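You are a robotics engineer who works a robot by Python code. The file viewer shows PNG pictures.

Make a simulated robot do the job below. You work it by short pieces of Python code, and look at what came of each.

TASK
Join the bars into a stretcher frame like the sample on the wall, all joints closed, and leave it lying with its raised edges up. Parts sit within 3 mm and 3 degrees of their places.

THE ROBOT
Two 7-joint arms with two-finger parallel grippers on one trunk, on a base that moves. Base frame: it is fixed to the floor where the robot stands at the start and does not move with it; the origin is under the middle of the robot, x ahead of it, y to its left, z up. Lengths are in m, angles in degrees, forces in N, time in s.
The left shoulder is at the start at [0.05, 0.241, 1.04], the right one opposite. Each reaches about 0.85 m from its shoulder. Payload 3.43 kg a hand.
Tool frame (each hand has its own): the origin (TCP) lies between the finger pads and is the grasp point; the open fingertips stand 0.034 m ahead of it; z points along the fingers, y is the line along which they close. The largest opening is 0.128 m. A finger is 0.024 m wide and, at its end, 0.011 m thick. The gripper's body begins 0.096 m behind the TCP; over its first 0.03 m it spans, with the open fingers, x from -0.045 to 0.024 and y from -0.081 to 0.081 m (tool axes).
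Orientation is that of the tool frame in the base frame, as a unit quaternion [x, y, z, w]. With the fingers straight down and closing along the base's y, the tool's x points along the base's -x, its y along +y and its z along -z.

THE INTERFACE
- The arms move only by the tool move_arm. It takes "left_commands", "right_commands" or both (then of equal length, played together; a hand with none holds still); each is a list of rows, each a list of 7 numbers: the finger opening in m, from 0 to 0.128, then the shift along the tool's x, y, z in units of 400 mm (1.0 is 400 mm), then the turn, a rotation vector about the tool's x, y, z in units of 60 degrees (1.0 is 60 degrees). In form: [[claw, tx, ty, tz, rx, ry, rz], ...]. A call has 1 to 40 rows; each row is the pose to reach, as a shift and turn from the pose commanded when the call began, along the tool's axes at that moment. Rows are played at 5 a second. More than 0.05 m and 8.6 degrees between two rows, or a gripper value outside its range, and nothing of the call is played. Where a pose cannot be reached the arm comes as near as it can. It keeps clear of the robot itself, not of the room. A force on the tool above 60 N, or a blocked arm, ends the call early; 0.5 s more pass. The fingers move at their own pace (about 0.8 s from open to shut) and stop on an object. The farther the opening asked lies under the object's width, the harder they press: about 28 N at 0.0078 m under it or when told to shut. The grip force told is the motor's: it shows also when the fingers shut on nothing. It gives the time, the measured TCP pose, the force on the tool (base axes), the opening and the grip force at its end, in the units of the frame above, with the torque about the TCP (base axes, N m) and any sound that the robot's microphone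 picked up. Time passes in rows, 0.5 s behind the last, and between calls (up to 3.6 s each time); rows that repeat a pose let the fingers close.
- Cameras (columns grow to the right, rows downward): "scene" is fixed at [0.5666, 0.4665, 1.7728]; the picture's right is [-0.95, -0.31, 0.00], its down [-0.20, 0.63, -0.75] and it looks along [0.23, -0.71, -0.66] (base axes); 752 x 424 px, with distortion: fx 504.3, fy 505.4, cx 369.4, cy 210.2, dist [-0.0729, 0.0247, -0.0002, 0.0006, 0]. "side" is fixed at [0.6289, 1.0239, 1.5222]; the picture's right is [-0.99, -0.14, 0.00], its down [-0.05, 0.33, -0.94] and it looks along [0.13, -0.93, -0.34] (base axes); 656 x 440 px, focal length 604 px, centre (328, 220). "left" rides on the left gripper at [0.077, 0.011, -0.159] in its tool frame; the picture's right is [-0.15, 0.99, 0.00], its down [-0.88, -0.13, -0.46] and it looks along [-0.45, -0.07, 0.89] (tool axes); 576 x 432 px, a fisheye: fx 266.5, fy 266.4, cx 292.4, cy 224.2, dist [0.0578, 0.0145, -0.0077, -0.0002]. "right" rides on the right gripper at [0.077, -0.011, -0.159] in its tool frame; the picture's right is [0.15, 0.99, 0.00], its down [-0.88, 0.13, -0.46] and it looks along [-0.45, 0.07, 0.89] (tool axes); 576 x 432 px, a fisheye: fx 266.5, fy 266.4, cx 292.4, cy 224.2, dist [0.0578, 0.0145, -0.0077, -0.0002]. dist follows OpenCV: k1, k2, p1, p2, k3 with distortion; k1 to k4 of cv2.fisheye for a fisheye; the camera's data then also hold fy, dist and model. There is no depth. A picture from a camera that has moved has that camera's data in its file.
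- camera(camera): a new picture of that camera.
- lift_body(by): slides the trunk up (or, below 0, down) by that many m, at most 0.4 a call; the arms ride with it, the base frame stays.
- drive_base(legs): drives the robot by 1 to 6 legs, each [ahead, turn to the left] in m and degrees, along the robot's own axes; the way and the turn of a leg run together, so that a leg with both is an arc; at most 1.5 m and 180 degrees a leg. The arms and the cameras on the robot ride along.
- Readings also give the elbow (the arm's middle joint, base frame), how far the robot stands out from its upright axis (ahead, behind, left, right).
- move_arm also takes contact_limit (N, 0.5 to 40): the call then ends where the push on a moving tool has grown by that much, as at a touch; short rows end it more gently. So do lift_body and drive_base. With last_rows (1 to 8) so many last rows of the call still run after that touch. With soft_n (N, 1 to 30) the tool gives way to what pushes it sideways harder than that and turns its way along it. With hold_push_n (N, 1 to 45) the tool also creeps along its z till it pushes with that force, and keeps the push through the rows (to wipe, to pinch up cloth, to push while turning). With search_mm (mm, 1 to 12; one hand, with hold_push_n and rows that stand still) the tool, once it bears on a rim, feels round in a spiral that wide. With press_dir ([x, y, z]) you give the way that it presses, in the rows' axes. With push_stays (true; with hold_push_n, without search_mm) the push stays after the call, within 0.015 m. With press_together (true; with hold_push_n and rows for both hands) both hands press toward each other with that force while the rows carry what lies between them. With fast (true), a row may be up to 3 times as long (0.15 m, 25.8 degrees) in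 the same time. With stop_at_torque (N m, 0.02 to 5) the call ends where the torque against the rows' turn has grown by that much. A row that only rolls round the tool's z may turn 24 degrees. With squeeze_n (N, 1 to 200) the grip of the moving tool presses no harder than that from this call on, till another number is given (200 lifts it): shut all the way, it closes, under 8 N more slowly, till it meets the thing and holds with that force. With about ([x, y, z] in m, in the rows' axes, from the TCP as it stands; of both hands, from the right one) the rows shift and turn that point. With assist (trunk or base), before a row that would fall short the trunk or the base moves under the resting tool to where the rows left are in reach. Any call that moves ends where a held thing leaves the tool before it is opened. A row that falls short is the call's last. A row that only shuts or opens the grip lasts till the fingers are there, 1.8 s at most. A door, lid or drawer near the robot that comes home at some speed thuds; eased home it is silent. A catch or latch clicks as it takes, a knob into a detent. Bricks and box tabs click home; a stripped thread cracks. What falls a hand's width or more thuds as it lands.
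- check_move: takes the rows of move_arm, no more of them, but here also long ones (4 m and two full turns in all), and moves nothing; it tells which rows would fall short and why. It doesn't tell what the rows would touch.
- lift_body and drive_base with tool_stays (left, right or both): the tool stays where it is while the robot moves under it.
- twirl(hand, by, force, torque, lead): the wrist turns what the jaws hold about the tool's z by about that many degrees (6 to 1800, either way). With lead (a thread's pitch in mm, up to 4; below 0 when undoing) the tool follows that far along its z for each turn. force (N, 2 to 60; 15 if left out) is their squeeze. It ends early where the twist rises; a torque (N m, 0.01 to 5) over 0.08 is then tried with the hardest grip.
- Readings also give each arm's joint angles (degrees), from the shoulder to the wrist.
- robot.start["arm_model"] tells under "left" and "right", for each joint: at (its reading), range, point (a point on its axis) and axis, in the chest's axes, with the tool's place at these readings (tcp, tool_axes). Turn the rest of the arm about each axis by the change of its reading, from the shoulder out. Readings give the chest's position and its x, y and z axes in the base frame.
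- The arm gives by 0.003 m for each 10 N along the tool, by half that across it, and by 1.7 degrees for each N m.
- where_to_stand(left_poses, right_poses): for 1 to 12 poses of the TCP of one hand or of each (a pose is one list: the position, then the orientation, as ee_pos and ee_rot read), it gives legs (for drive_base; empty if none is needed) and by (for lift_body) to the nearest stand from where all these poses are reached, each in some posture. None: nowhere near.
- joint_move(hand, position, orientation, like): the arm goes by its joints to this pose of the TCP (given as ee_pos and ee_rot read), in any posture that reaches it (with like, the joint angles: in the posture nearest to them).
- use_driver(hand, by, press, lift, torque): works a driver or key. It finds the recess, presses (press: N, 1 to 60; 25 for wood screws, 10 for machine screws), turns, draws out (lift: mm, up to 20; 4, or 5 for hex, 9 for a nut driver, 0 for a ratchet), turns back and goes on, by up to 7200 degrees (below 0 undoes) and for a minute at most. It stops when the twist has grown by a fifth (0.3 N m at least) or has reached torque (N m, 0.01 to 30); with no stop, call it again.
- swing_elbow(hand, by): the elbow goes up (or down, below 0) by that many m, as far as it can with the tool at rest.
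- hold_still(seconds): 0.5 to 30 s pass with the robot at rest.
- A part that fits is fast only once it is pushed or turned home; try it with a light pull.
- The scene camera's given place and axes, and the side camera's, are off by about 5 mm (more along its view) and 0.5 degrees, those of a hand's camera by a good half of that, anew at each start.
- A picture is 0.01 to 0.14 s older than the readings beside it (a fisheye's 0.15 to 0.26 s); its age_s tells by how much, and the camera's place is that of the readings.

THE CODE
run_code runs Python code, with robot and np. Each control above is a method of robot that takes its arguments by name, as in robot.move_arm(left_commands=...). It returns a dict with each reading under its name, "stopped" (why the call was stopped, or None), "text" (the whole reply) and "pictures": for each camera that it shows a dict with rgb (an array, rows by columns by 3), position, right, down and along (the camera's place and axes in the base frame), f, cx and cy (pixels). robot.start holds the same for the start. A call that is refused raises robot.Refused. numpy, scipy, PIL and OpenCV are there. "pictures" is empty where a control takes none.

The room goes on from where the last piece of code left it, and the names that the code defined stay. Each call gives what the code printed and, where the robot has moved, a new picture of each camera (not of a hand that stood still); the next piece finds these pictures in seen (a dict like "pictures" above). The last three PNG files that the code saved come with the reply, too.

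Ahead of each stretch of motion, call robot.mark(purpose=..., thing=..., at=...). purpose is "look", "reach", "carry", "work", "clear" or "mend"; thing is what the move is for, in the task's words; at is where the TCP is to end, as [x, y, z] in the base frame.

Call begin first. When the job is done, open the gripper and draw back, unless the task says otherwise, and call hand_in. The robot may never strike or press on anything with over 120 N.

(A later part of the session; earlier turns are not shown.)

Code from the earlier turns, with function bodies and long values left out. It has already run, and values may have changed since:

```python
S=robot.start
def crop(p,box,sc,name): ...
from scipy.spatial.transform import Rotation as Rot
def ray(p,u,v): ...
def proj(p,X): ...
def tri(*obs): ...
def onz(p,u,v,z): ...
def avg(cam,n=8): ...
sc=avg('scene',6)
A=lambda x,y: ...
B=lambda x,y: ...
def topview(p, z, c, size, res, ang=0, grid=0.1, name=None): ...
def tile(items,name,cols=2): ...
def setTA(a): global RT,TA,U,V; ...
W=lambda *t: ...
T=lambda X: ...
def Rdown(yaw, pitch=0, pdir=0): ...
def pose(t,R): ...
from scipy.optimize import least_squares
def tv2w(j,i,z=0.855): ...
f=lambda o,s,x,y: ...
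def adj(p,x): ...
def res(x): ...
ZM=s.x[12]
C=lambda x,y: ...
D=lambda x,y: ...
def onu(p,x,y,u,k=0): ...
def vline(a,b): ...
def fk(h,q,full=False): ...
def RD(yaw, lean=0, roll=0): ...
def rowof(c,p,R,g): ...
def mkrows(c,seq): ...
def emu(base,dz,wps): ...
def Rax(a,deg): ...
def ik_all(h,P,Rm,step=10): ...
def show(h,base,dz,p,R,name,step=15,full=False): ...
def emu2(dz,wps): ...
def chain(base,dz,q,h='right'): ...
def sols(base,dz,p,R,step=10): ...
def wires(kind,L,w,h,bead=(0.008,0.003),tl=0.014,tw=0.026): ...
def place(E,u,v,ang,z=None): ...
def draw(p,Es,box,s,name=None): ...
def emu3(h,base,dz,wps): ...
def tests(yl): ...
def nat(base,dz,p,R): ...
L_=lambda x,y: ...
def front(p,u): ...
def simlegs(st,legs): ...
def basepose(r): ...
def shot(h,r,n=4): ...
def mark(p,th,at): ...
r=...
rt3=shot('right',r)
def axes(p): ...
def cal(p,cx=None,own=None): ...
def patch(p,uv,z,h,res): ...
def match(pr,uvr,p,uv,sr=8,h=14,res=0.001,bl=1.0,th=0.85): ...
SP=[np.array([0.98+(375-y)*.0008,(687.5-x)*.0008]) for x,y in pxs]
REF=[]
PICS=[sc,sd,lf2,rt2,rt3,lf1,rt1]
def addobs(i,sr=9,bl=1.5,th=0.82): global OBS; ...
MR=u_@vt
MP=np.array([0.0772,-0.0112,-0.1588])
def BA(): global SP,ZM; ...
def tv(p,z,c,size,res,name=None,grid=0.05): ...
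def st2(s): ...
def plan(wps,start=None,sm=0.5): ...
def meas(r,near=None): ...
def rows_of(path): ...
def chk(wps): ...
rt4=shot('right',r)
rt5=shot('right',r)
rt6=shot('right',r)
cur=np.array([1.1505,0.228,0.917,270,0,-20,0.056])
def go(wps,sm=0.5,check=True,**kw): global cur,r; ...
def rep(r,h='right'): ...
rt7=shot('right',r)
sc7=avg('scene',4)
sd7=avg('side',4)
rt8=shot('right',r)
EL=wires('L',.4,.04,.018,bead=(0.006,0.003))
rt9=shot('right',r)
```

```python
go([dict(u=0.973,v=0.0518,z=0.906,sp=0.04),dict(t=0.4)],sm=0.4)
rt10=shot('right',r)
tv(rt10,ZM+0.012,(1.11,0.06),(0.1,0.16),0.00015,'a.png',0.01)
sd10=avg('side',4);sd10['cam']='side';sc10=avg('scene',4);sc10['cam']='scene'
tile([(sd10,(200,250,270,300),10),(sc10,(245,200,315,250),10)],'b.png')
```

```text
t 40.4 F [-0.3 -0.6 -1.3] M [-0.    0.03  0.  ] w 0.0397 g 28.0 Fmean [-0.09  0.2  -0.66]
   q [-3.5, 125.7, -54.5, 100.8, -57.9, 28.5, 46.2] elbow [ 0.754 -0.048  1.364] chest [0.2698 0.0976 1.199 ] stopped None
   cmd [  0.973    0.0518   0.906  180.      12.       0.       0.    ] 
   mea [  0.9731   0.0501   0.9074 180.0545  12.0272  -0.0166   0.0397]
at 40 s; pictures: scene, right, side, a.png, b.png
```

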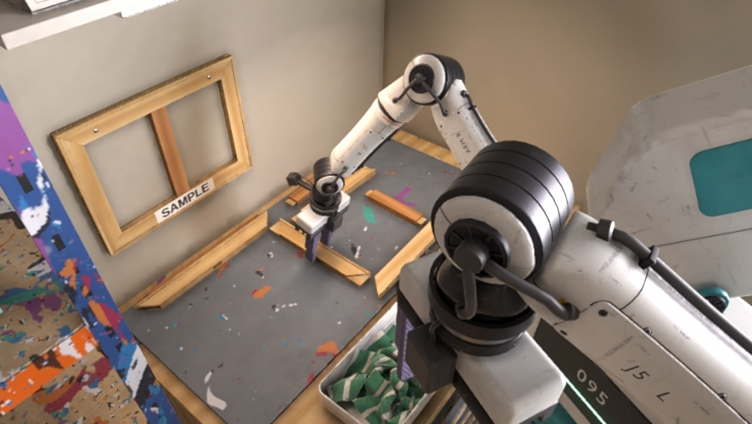

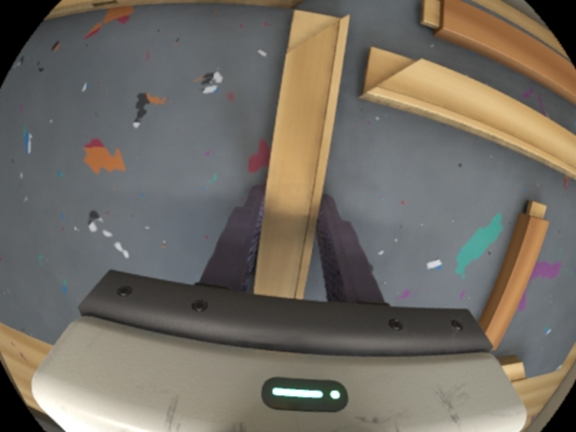

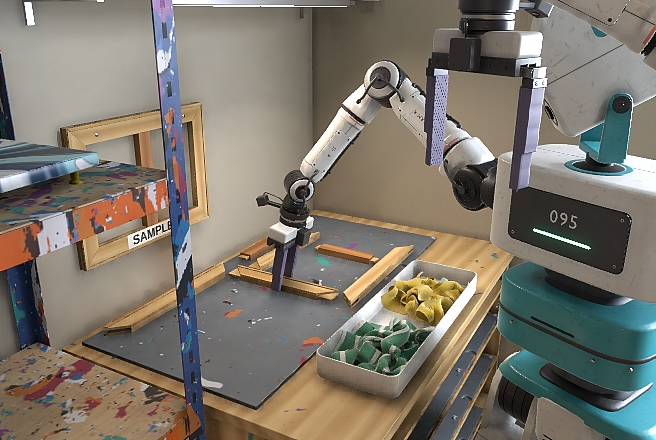

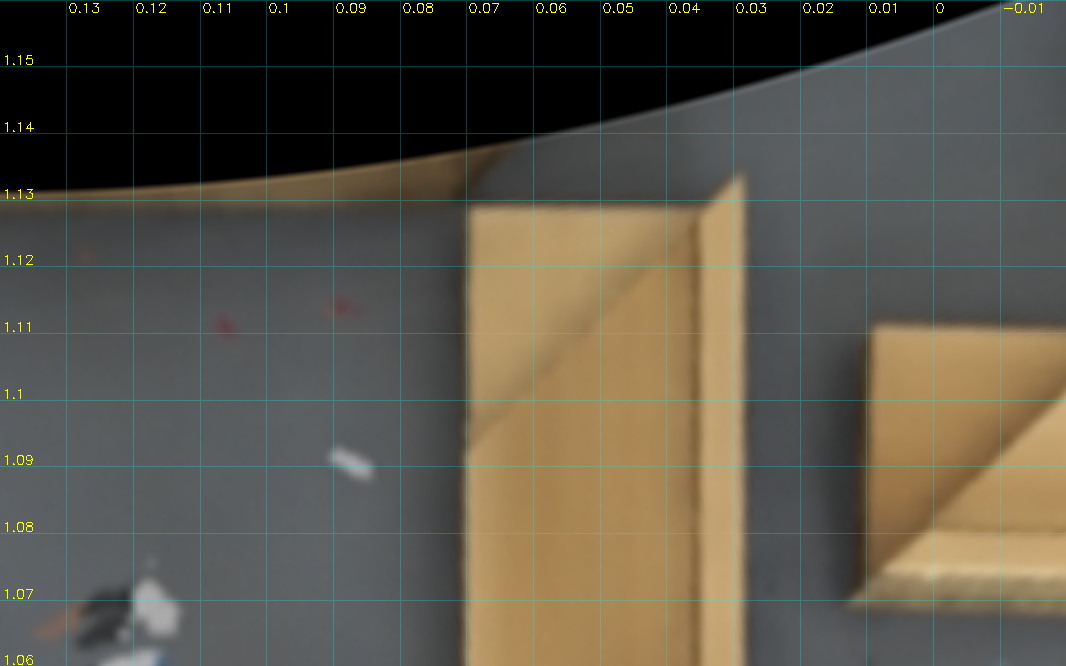

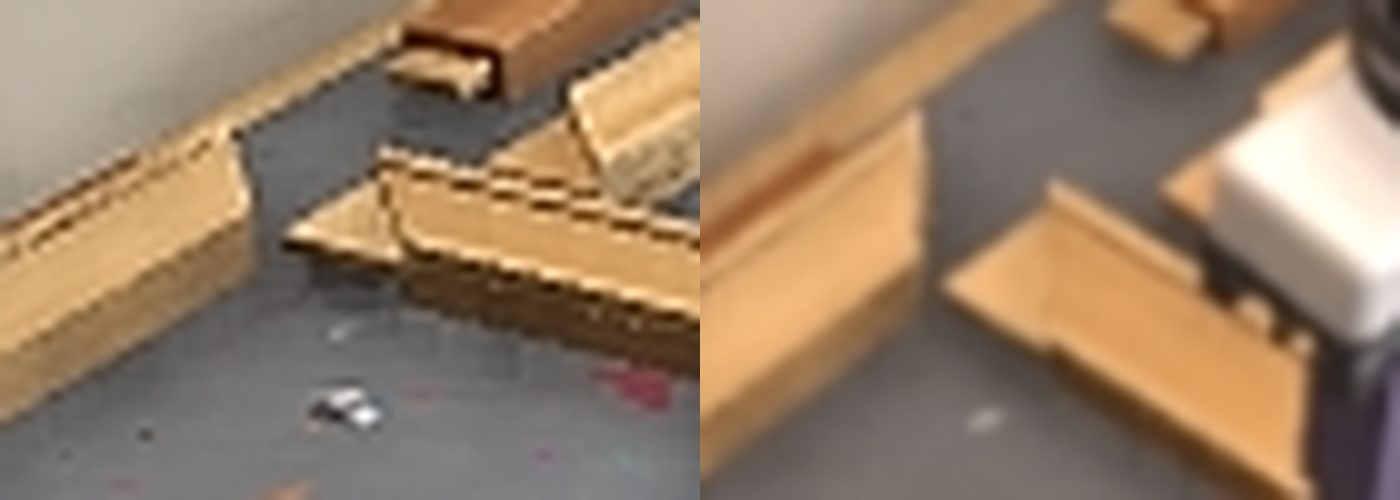

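```python
def locate(p,vb=True,pri=(0.002,0.002)):
    q=dict(p);q['own']=np.zeros(6);ks=[];ms=[];pc=cal(q)
    for k,uv in enumerate(SP):
        j,px=REF[k];pr=cal(PICS[j]);m=match(pr,T(onz(pr,*px,ZM))[:2],pc,uv,sr=5,bl=1.0,th=0.88)
        if m is not None:ks.append(k);ms.append(m)
    if len(ks)<3: print('few',len(ks));p['own']=np.zeros(6);return None
    P=np.c_[np.array(SP)[ks],np.full(len(ks),ZM)]@RT.T
    s=least_squares(lambda x:np.r_[(proj(cal(q,None,x),P)-ms).ravel()/0.15,x[:3]/pri[0],x[3:]/pri[1]],np.zeros(6),loss='soft_l1',x_scale=0.001)
    p['own']=s.x;n=adj(p,s.x);Rm=axes(n)@MR.T;tcp=n['position']-Rm@MP
    e=meas({'right_ee_rot':Rot.from_matrix(Rm).as_quat(),'right_ee_pos':tcp,'right_width':0})
    if vb:print(len(ks),'own',T(s.x[:3])*1000,np.degrees(T(s.x[3:])),'tcp by sight',e[:6],'read',T(p['tcp']))
    return e
for p in (rt3,rt4,rt5,rt7,rt8,rt9,rt10): locate(dict(p))
```

```text
31 own [ 0.8891 -0.097  -0.8607] [ 0.0095 -0.0578 -0.059 ] tcp by sight [  0.9763   0.1565   0.9752 179.7973  -0.0049   0.1306] read [0.9768 0.1552 0.9757]
24 own [-0.0822 -0.7072  0.7114] [0.099  0.0658 0.0013] tcp by sight [  0.9706   0.1542   0.9052 179.7807   0.0383   0.1056] read [0.9702 0.1535 0.9038]
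9 own [-0.6881 -0.1626 -0.4026] [ 0.1167 -0.0419  0.0423] tcp by sight [  1.0793   0.2284   0.9056 269.7811   0.2036  -0.165 ] read [1.0791 0.2284 0.9047]
9 own [ 0.4006 -0.2731  0.6345] [-0.0118 -0.0295 -0.0012] tcp by sight [  0.9573  -0.374    0.962  183.9913  12.1764   0.3616] read [ 0.9577 -0.3752  0.9627]
4 own [ 0.5083  1.1934 -0.1501] [ 0.0285  0.0111 -0.0529] tcp by sight [  0.9685  -0.3773   0.9062 183.6587  11.99    -0.2213] read [ 0.9677 -0.3784  0.9056]
20 own [-0.8106 -0.2391  0.1718] [ 0.052  -0.032   0.0181] tcp by sight [  0.9725   0.0546   0.9278 180.032   11.9253  -0.0586] read [0.9737 0.0541 0.9267]
17 own [-0.4636  1.1078  0.2324] [ 0.0413 -0.0086 -0.0449] tcp by sight [  0.9733   0.0517   0.9059 180.0844  11.9587  -0.0834] read [0.9731 0.0501 0.9074]
at 40 s; pictures: none, as the robot has not moved
```

```python
mark('work','right short bar',(1.018,0.0535,0.906))
go([dict(u=0.985,v=0.052,z=0.9057,sp=0.015),dict(u=0.995,v=0.0535,sp=0.015),dict(u=1.016,sp=0.015)],sm=0.2,contact_limit=8)
def fixed(n=4):
    a=avg('scene',n);a['cam']='scene';b=avg('side',n);b['cam']='side';return a,b
sc11,sd11=fixed();rt11=shot('right',r);locate(rt11)
tile([(sd11,(190,245,260,295),10),(sc11,(235,200,305,250),10)],'b.png')
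```

```text
t 44.0 F [-0.7 -0.8 -0.8] M [ 0.03 -0.1   0.  ] w 0.0397 g 27.5 Fmean None
   q [-3.7, 119.6, -50.1, 89.5, -56.3, 35.8, 40.5] elbow [ 0.771 -0.054  1.34 ] chest [0.2696 0.0976 1.199 ] stopped None
   cmd [  1.016    0.0535   0.9057 180.      12.       0.       0.    ] 
   mea [  1.0143   0.0526   0.9062 180.0524  11.915   -0.0372   0.0397]
12 own [-1.3997 -0.8722  1.208 ] [-0.0892 -0.0328 -0.0157] tcp by sight [  1.0143   0.054    0.9058 180.1114  11.9104  -0.066 ] read [1.0143 0.0526 0.9062]
at 44 s; pictures: scene, right, side, b.png
```

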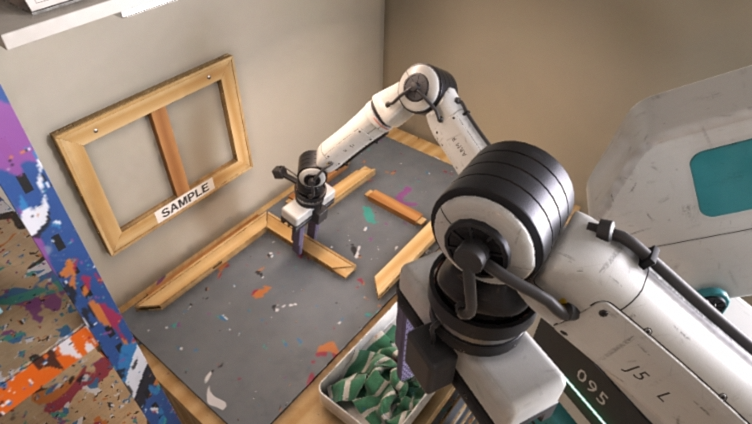

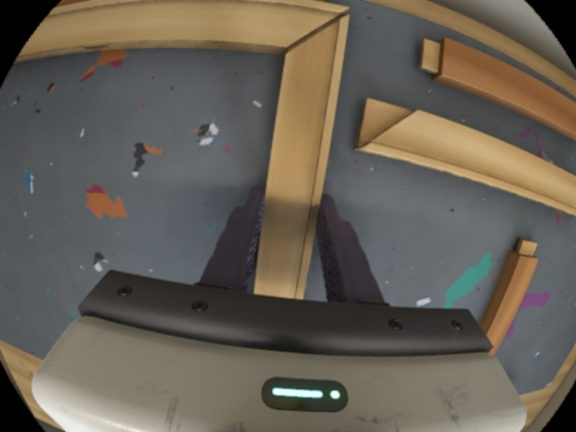

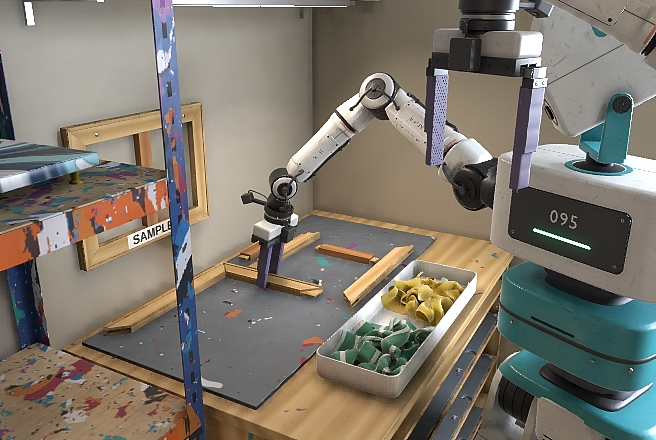

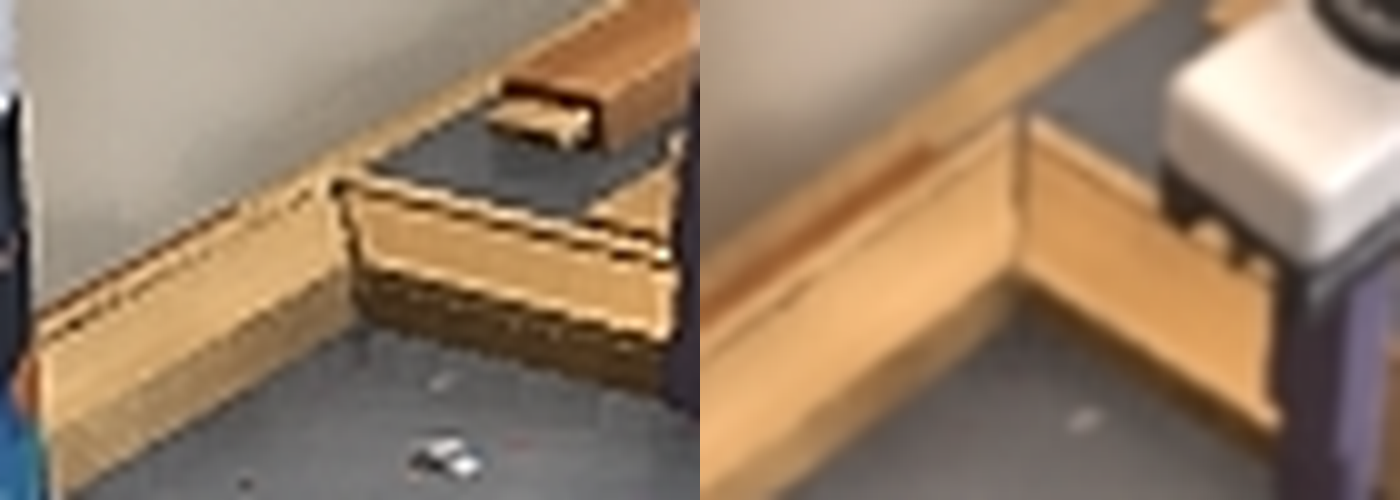

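```python
tv(rt11,ZM+0.018,(1.14,0.07),(0.1,0.16),0.00015,'a.png',0.01);0
```

```text
at 44 s; pictures: a.png
```

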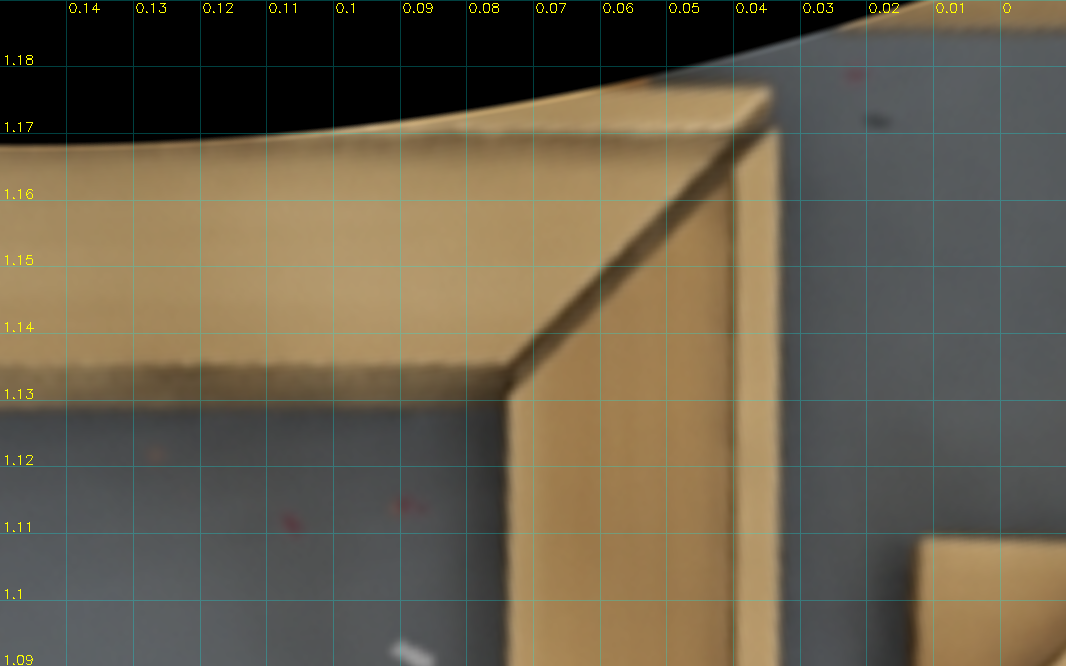

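```python
go([dict(u=1.022,sp=0.008),dict(t=0.5)],sm=0.1,contact_limit=30)
rt12=shot('right',r);locate(rt12)
tv(rt12,ZM+0.018,(1.13,0.15),(0.12,0.32),0.0002,'a.png',0.01);0
```

```text
t 45.6 F [-4.5  0.3  0.9] M [ 0.02 -0.1  -0.02] w 0.0397 g 27.7 Fmean [-3.38 -0.35  0.1 ]
   q [-3.9, 118.8, -49.5, 88.0, -56.2, 36.8, 39.8] elbow [ 0.773 -0.053  1.334] chest [0.2687 0.0979 1.2   ] stopped None
   cmd [  1.022    0.0535   0.9057 180.      12.       0.       0.    ] 
   mea [  1.0205   0.053    0.9058 180.0524  11.915   -0.0372   0.0397]
12 own [-0.5355  0.942   0.5674] [-0.0175 -0.0155  0.0189] tcp by sight [  1.0197   0.0535   0.9059 180.13    11.8874  -0.1077] read [1.0205 0.053  0.9058]
at 46 s; pictures: scene, right, side, a.png
```

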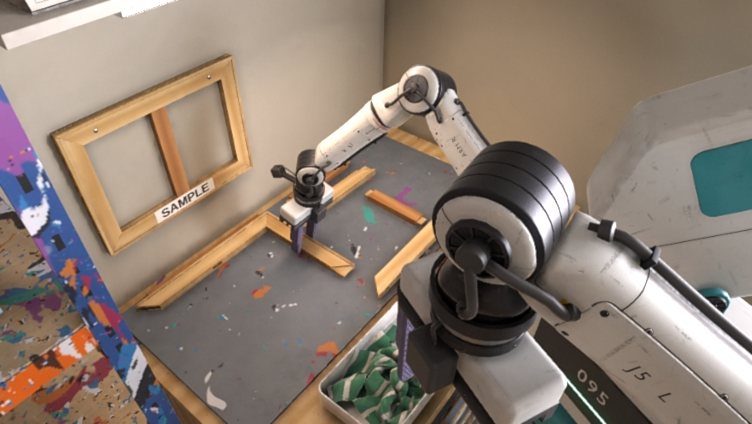

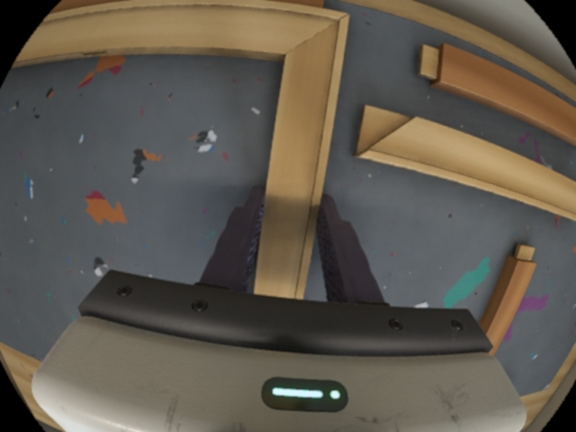

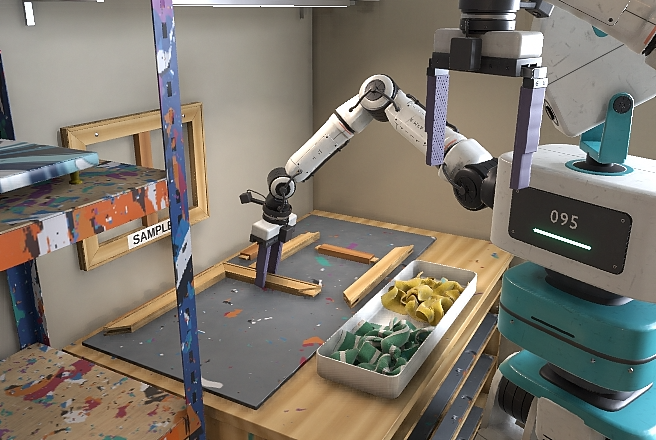

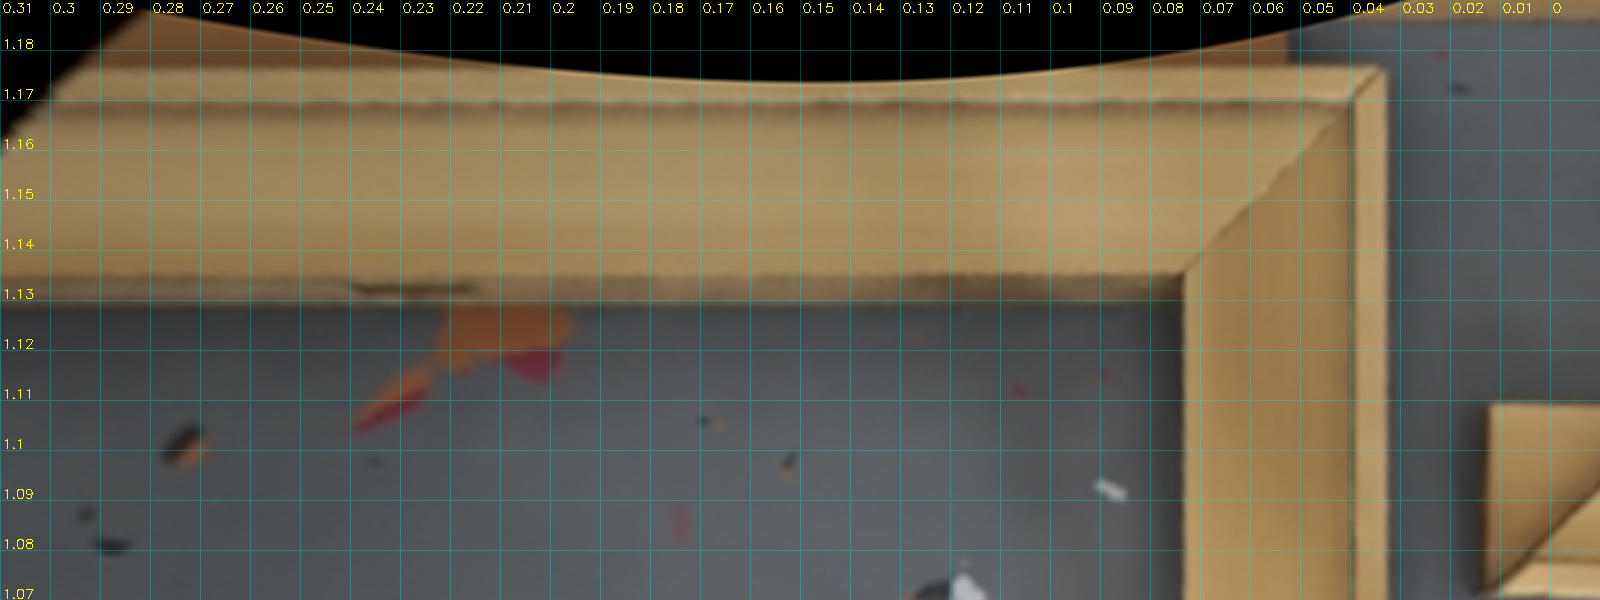

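```python
go([dict(u=1.026,sp=0.005),dict(t=0.6)],sm=0.1,contact_limit=24);print(r['text'][-300:])
rt12=shot('right',r);locate(rt12)
tv(rt12,ZM+0.018,(1.13,0.15),(0.12,0.32),0.0002,'a.png',0.01);0
```

```text
t 47.4 F [-12.3  -0.8   1.9] M [ 0.06  0.03 -0.01] w 0.0397 g 28.3 Fmean [-12.03  -1.02   2.08]
   q [-3.8, 118.2, -49.2, 87.1, -55.8, 37.7, 39.1] elbow [ 0.774 -0.053  1.329] chest [0.269  0.0979 1.1994] stopped None
   cmd [  1.026    0.0535   0.9057 180.      12.       0.       0.    ] 
   mea [  1.0207   0.0529   0.9057 180.0629  11.3428  -0.1418   0.0397]
 z of: [210.0, -220.0]
trunk travel left (down, up): [-0.371, 0.03]
robot x, y, heading: [0.2885, -0.0061, 44.4]
stands out: [0.418, 0.28, 0.295, 0.756]
chest position: [0.2862, -0.004, 1.1994]
chest axes: [[0.7132, 0.7009, 0.0007], [-0.7009, 0.7132, -0.0014], [-0.0014, 0.0005, 1.0]]
stops so far: 1
12 own [ 0.0442  0.6914 -0.2248] [-0.0363 -0.0761 -0.1114] tcp by sight [  1.0201   0.0536   0.9058 180.0845  11.3789  -0.1141] read [1.0207 0.0529 0.9057]
at 47 s; pictures: scene, side, a.png
```

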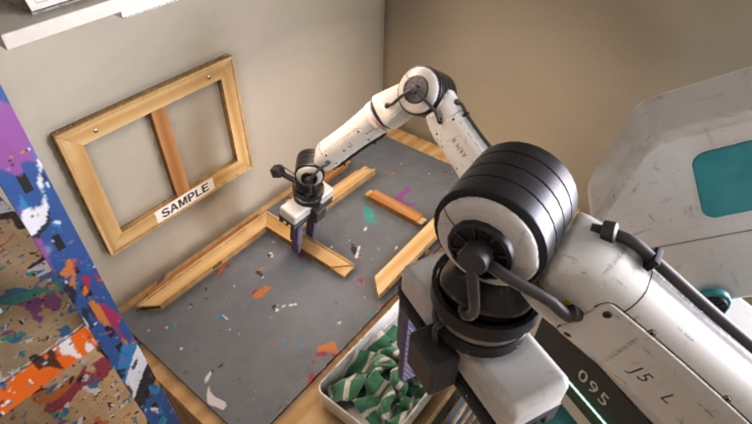

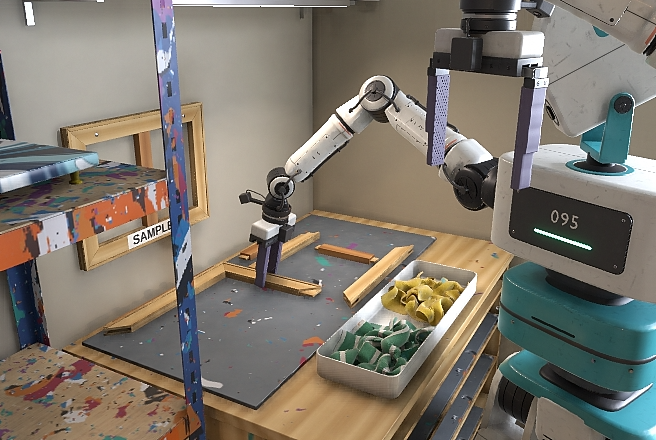

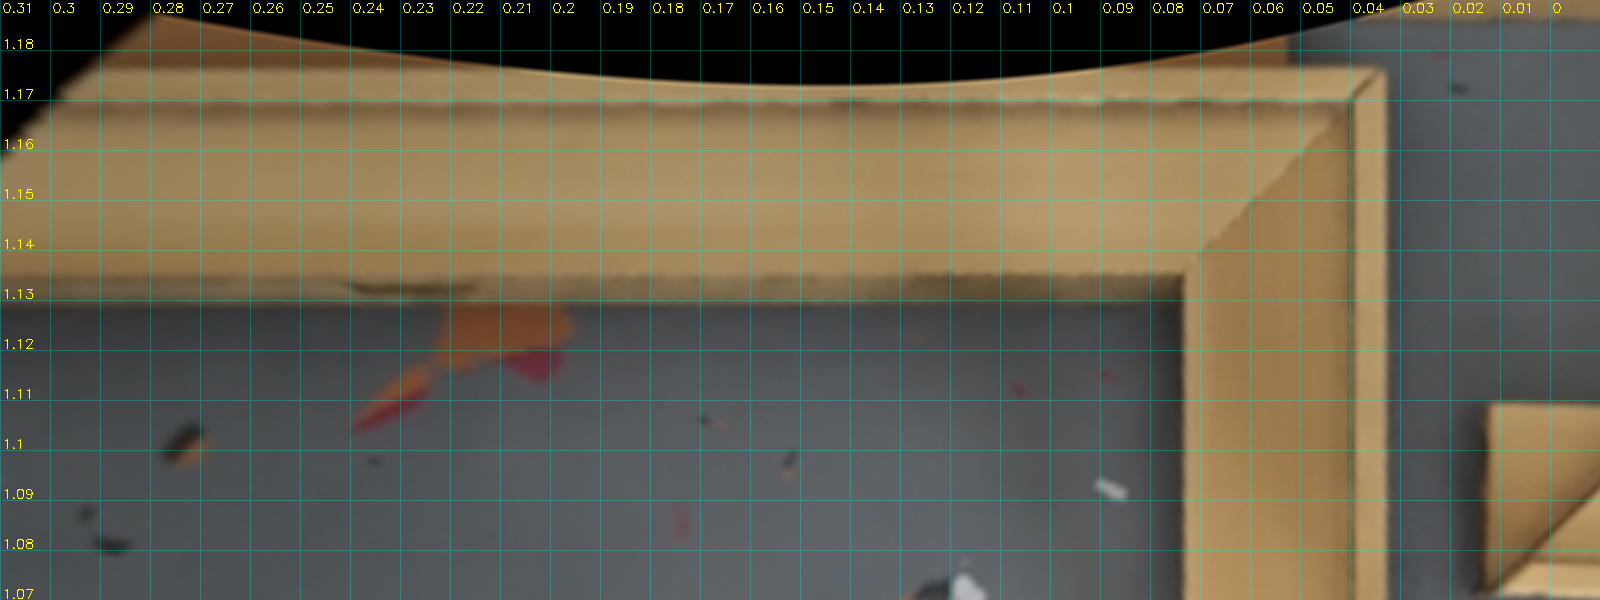

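```python
go([dict(u=1.0305,lean=12.6,sp=0.008),dict(t=0.5)],sm=0.1,contact_limit=18)
go([dict(u=1.014,lean=12,sp=0.015),dict(t=0.4)],sm=0.2)
rt13=shot('right',r);locate(rt13)
tv(rt13,ZM+0.018,(1.13,0.2),(0.12,0.46),0.0003,'a.png',0.01);0
```

```text
t 48.8 F [-14.   -0.9   3.8] M [0.13 0.54 0.05] w 0.0397 g 28.3 Fmean [-14.19  -1.12   3.62]
   q [-4.0, 117.7, -48.6, 86.1, -55.8, 38.4, 38.7] elbow [ 0.773 -0.055  1.326] chest [0.2687 0.0979 1.1994] stopped None
   cmd [  1.0305   0.0535   0.9057 180.      12.6      0.       0.    ] 
   mea [  1.0227   0.0524   0.9058 180.0629  11.3428  -0.1418   0.0397]
t 50.8 F [-0.5 -0.5 -0.3] M [ 0.    0.   -0.03] w 0.0397 g 27.8 Fmean [ 0.02  0.14 -0.09]
   q [-3.6, 120.1, -50.7, 90.5, -56.4, 34.7, 41.0] elbow [ 0.768 -0.055  1.341] chest [0.2701 0.0971 1.1996] stopped None
   cmd [  1.014    0.0535   0.9057 180.      12.       0.       0.    ] 
   mea [  1.0134   0.0534   0.9063 180.0805  12.0983   0.2281   0.0397]
12 own [-3.3737  0.2078 -0.4256] [-0.1358 -0.0437  0.0434] tcp by sight [  1.0109   0.0543   0.9057 180.148   12.2215   0.1425] read [1.0134 0.0534 0.9063]
at 51 s; pictures: scene, right, side, a.png
```

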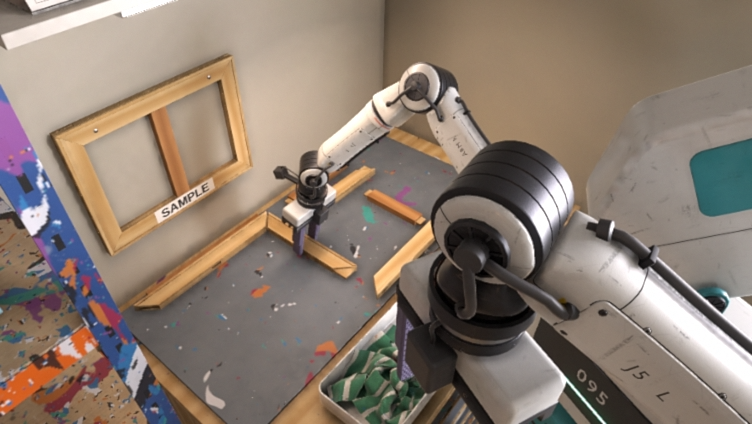

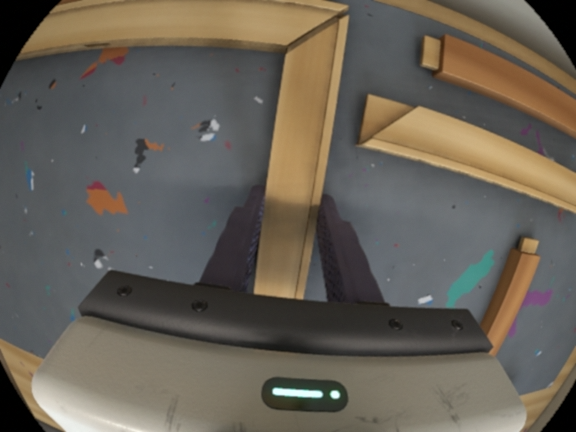

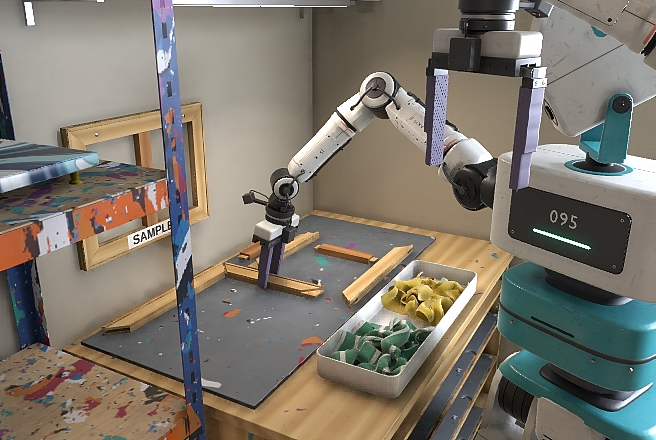

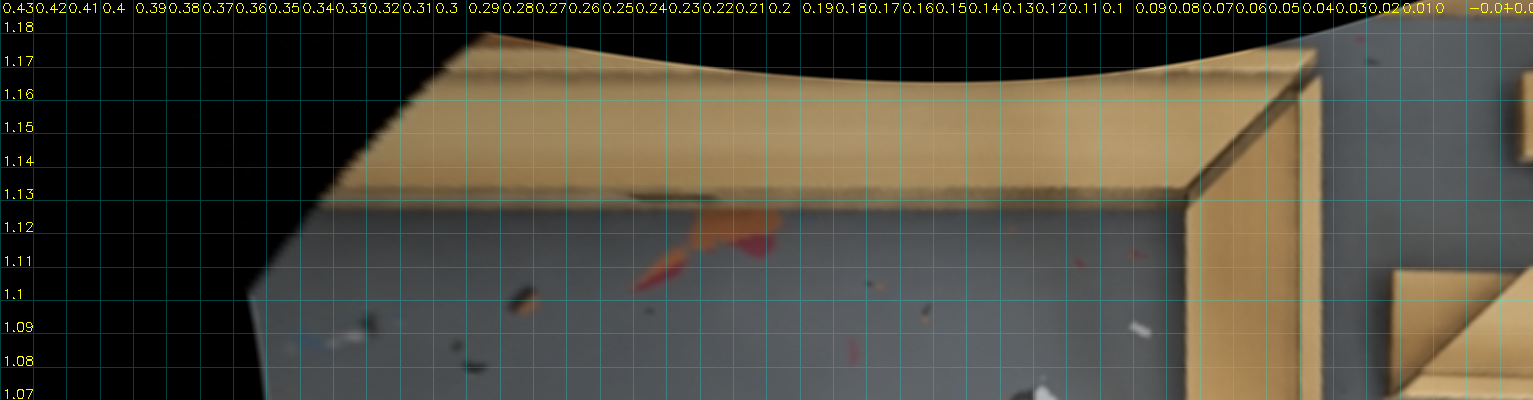

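```python
sc13,sd13=fixed()
def matshift(p0,p1):
    out=[]
    for uv in SP:
        m=match(cal(p0),uv,cal(p1),uv,sr=14,bl=1.0,th=0.93)
        if m is not None: out.append(np.r_[uv,(T(onz(cal(p1),*m,ZM))[:2]-uv)*1000])
    return np.array(out)
print(matshift(sc7,sc13).round(2));print(np.median(matshift(sd7,sd13),0));print(np.median(matshift(sc,sc11),0))
tile([(rt11,(260,0,380,70),6),(rt13,(260,0,380,70),6),(sd11,(60,310,180,380),6),(sd13,(60,310,180,380),6),(sc11,(330,110,450,180),6),(sc13,(330,110,450,180),6)],'a.png')
```

```text
[[ 1.16  0.37  1.82  4.62]
 [ 1.11  0.44  3.32 -0.  ]
 [ 1.09  0.42  3.18  0.04]
 [ 1.08  0.4   3.14 -0.3 ]
 [ 1.09  0.35  3.05  0.02]
 [ 1.11  0.29  3.24 -0.01]
 [ 1.13  0.22  1.9  -0.03]
 [ 1.06  0.25  2.99 -0.05]
 [ 1.02  0.43  3.2   0.1 ]
 [ 1.01  0.32  3.22  0.09]
 [ 0.98  0.33  3.37  0.29]
 [ 0.95  0.33  3.14  0.37]
 [ 1.    0.22  2.98  0.09]
 [ 0.94  0.23  2.87  0.28]
 [ 0.92  0.2   2.77  0.31]
 [ 0.93  0.21  2.83  0.25]
 [ 0.92  0.43  3.17  0.39]
 [ 0.88  0.45  3.16  0.15]
 [ 0.86  0.28  2.97  0.3 ]
 [ 0.84  0.26  2.94  0.52]
 [ 0.79  0.23  2.96  0.7 ]
 [ 1.15  0.09  1.2   9.29]
 [ 0.91 -0.02  2.7   0.03]
 [ 0.94 -0.09  2.56  0.14]
 [ 0.97 -0.14  2.03  0.15]
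 [ 0.84 -0.09  2.94  0.25]
 [ 0.87 -0.06  2.79  0.58]
 [ 0.91 -0.07  2.56 -0.04]
 [ 0.86 -0.34  1.02  0.82]
 [ 0.95 -0.3   2.03 -0.12]
 [ 0.9  -0.25  1.97  0.15]
 [ 1.13 -0.32  1.73  0.08]
 [ 0.77  0.11  3.14  0.62]
 [ 0.91 -0.14  2.24 -0.24]
 [ 1.04  0.18  2.86 -0.03]
 [ 0.89  0.31  3.    0.24]
 [ 0.87  0.39  3.04  0.3 ]
 [ 0.92  0.4   3.24  0.18]]
[0.9315 0.2    2.3814 0.4356]
[ 0.9315  0.2332  0.0341 -0.0533]
at 51 s; pictures: a.png
```

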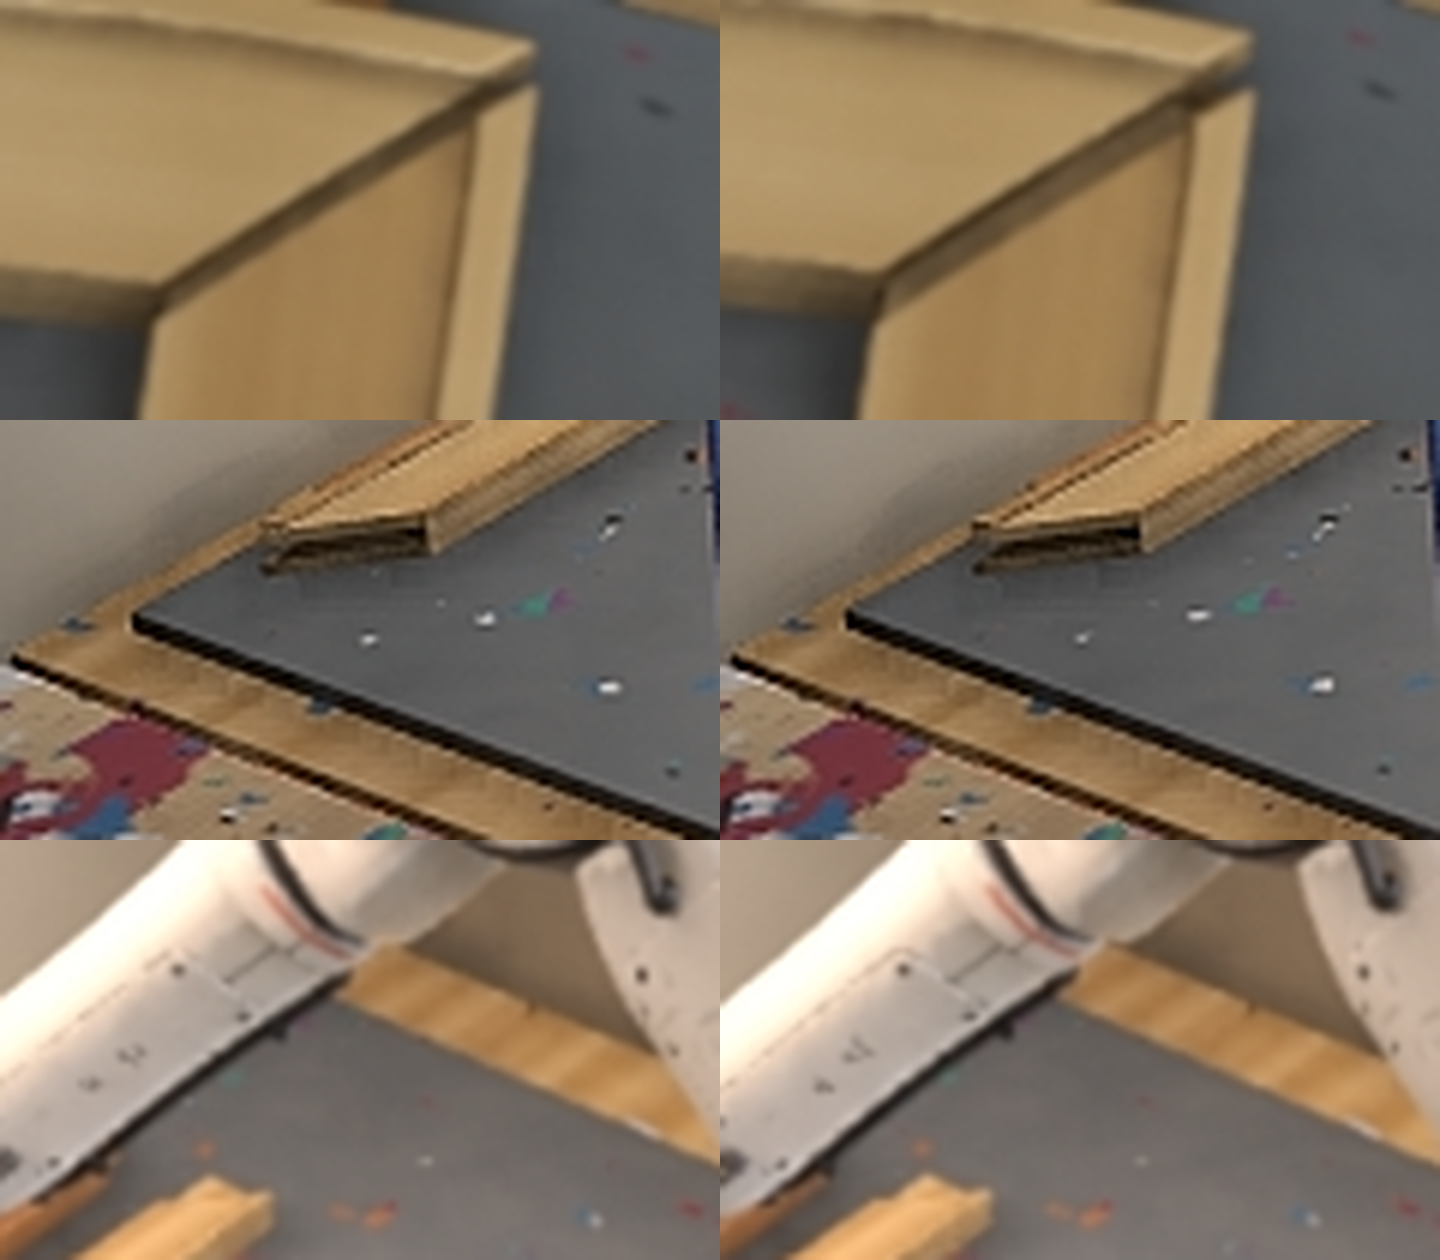

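```python
mark('work','right short bar',(1.022,0.0538,0.905))
go([dict(u=1.026,v=0.0538,sp=0.012),dict(u=1.0325,z=0.898,lean=12.3,sp=0.008),dict(t=0.8)],sm=0.2)
rt14=shot('right',r);locate(rt14);sc14,sd14=fixed()
print(np.median(matshift(sc13,sc14),0))
tv(rt14,ZM+0.018,(1.13,0.15),(0.12,0.32),0.0002,'a.png',0.01);0
```

```text
t 54.2 F [-17.9  -0.3  15.8] M [ 0.05  0.37 -0.06] w 0.0397 g 28.5 Fmean [-18.11  -0.99  15.02]
   q [-4.4, 117.1, -48.1, 85.5, -55.8, 38.6, 38.6] elbow [ 0.773 -0.054  1.327] chest [0.2674 0.0971 1.1998] stopped None
   cmd [  1.0325   0.0538   0.898  180.      12.3      0.       0.    ] 
   mea [  1.0247   0.0538   0.9049 179.973   11.2997   0.0936   0.0397]
12 own [-2.7075 -0.354  -1.0733] [-0.0282 -0.015   0.0962] tcp by sight [  1.0207   0.0545   0.9054 180.0158  11.3381  -0.0342] read [1.0247 0.0538 0.9049]
[0.9606 0.2074 0.053  0.011 ]
at 54 s; pictures: scene, right, left, side, a.png
```

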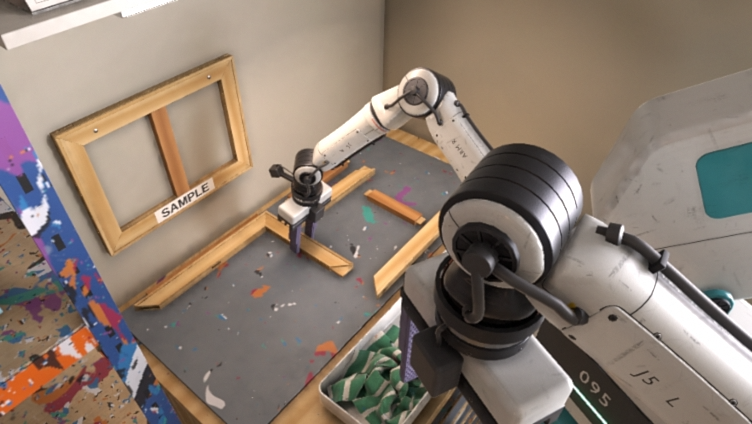

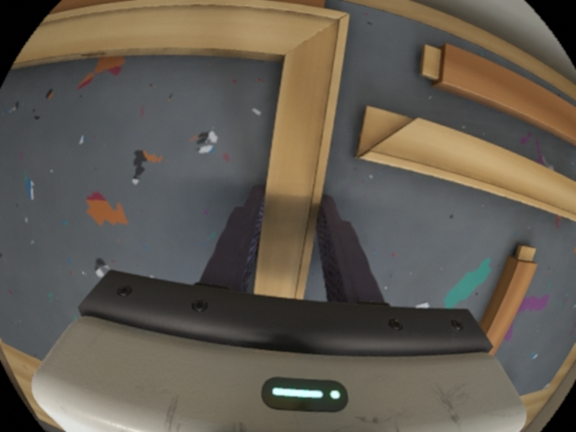

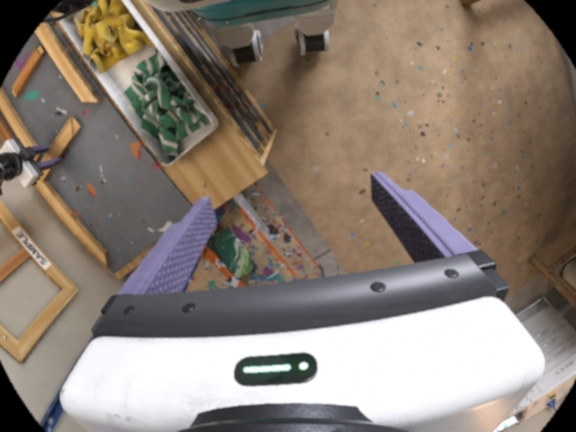

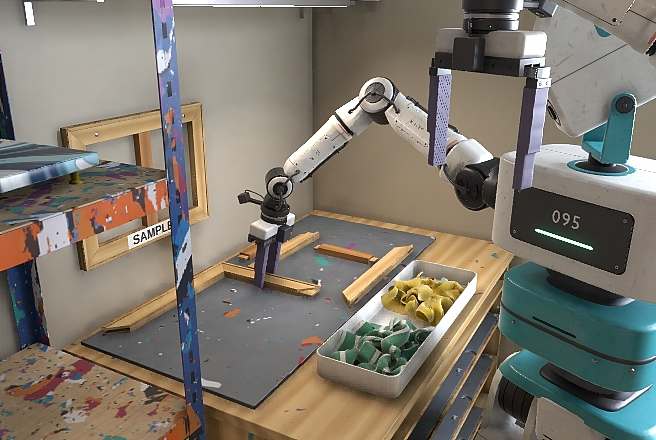

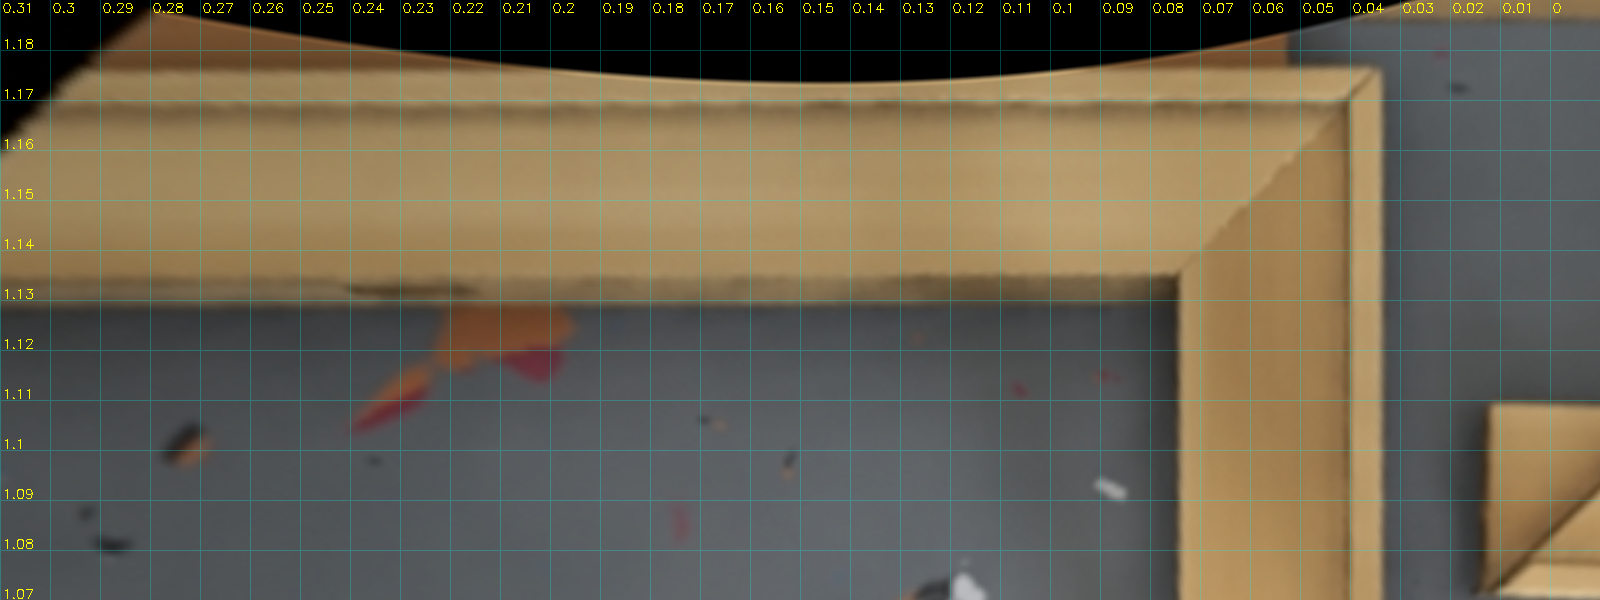

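```python
go([dict(u=1.037,z=0.890,lean=12.3,sp=0.01),dict(t=0.8)],sm=0.2)
go([dict(u=1.025,z=0.9055,lean=12,sp=0.02),dict(u=1.019,sp=0.012),dict(t=0.4)],sm=0.2)
rt15=shot('right',r);locate(rt15,pri=(0.004,0.002));sc15,sd15=fixed()
print(np.median(matshift(sc13,sc15),0))
tv(rt15,ZM+0.018,(1.13,0.15),(0.12,0.32),0.0002,'a.png',0.01);0
```

```text
t 56.3 F [-22.5  -3.4  28.1] M [ 0.1   0.68 -0.05] w 0.0397 g 27.8 Fmean [-23.08  -4.22  28.04]
   q [-4.8, 116.0, -47.1, 83.7, -55.7, 39.9, 37.8] elbow [ 0.778 -0.054  1.319] chest [0.2642 0.0976 1.1982] stopped None
   cmd [  1.037    0.0538   0.89   180.      12.3      0.       0.    ] 
   mea [  1.0271   0.0546   0.9047 179.9668  10.9632   0.0317   0.0397]
t 58.6 F [-1.1 -0.1 -1.6] M [0.01 0.14 0.04] w 0.0397 g 27.8 Fmean [ 0.15 -0.15 -1.09]
   q [-4.1, 119.2, -49.7, 88.8, -56.2, 35.9, 40.4] elbow [ 0.774 -0.053  1.334] chest [0.2695 0.0967 1.1989] stopped None
   cmd [  1.019    0.0538   0.9055 180.      12.       0.       0.    ] 
   mea [  1.0178   0.0541   0.9056 179.9424  12.025   -0.0048   0.0397]
11 own [-4.1081 -0.292   0.1548] [-0.0856 -0.0503  0.0314] tcp by sight [  1.014    0.0542   0.9049 180.0881  12.0656   0.002 ] read [1.0178 0.0541 0.9056]
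[0.9523 0.2    1.7307 0.2925]
at 59 s; pictures: scene, right, left, side, a.png
```

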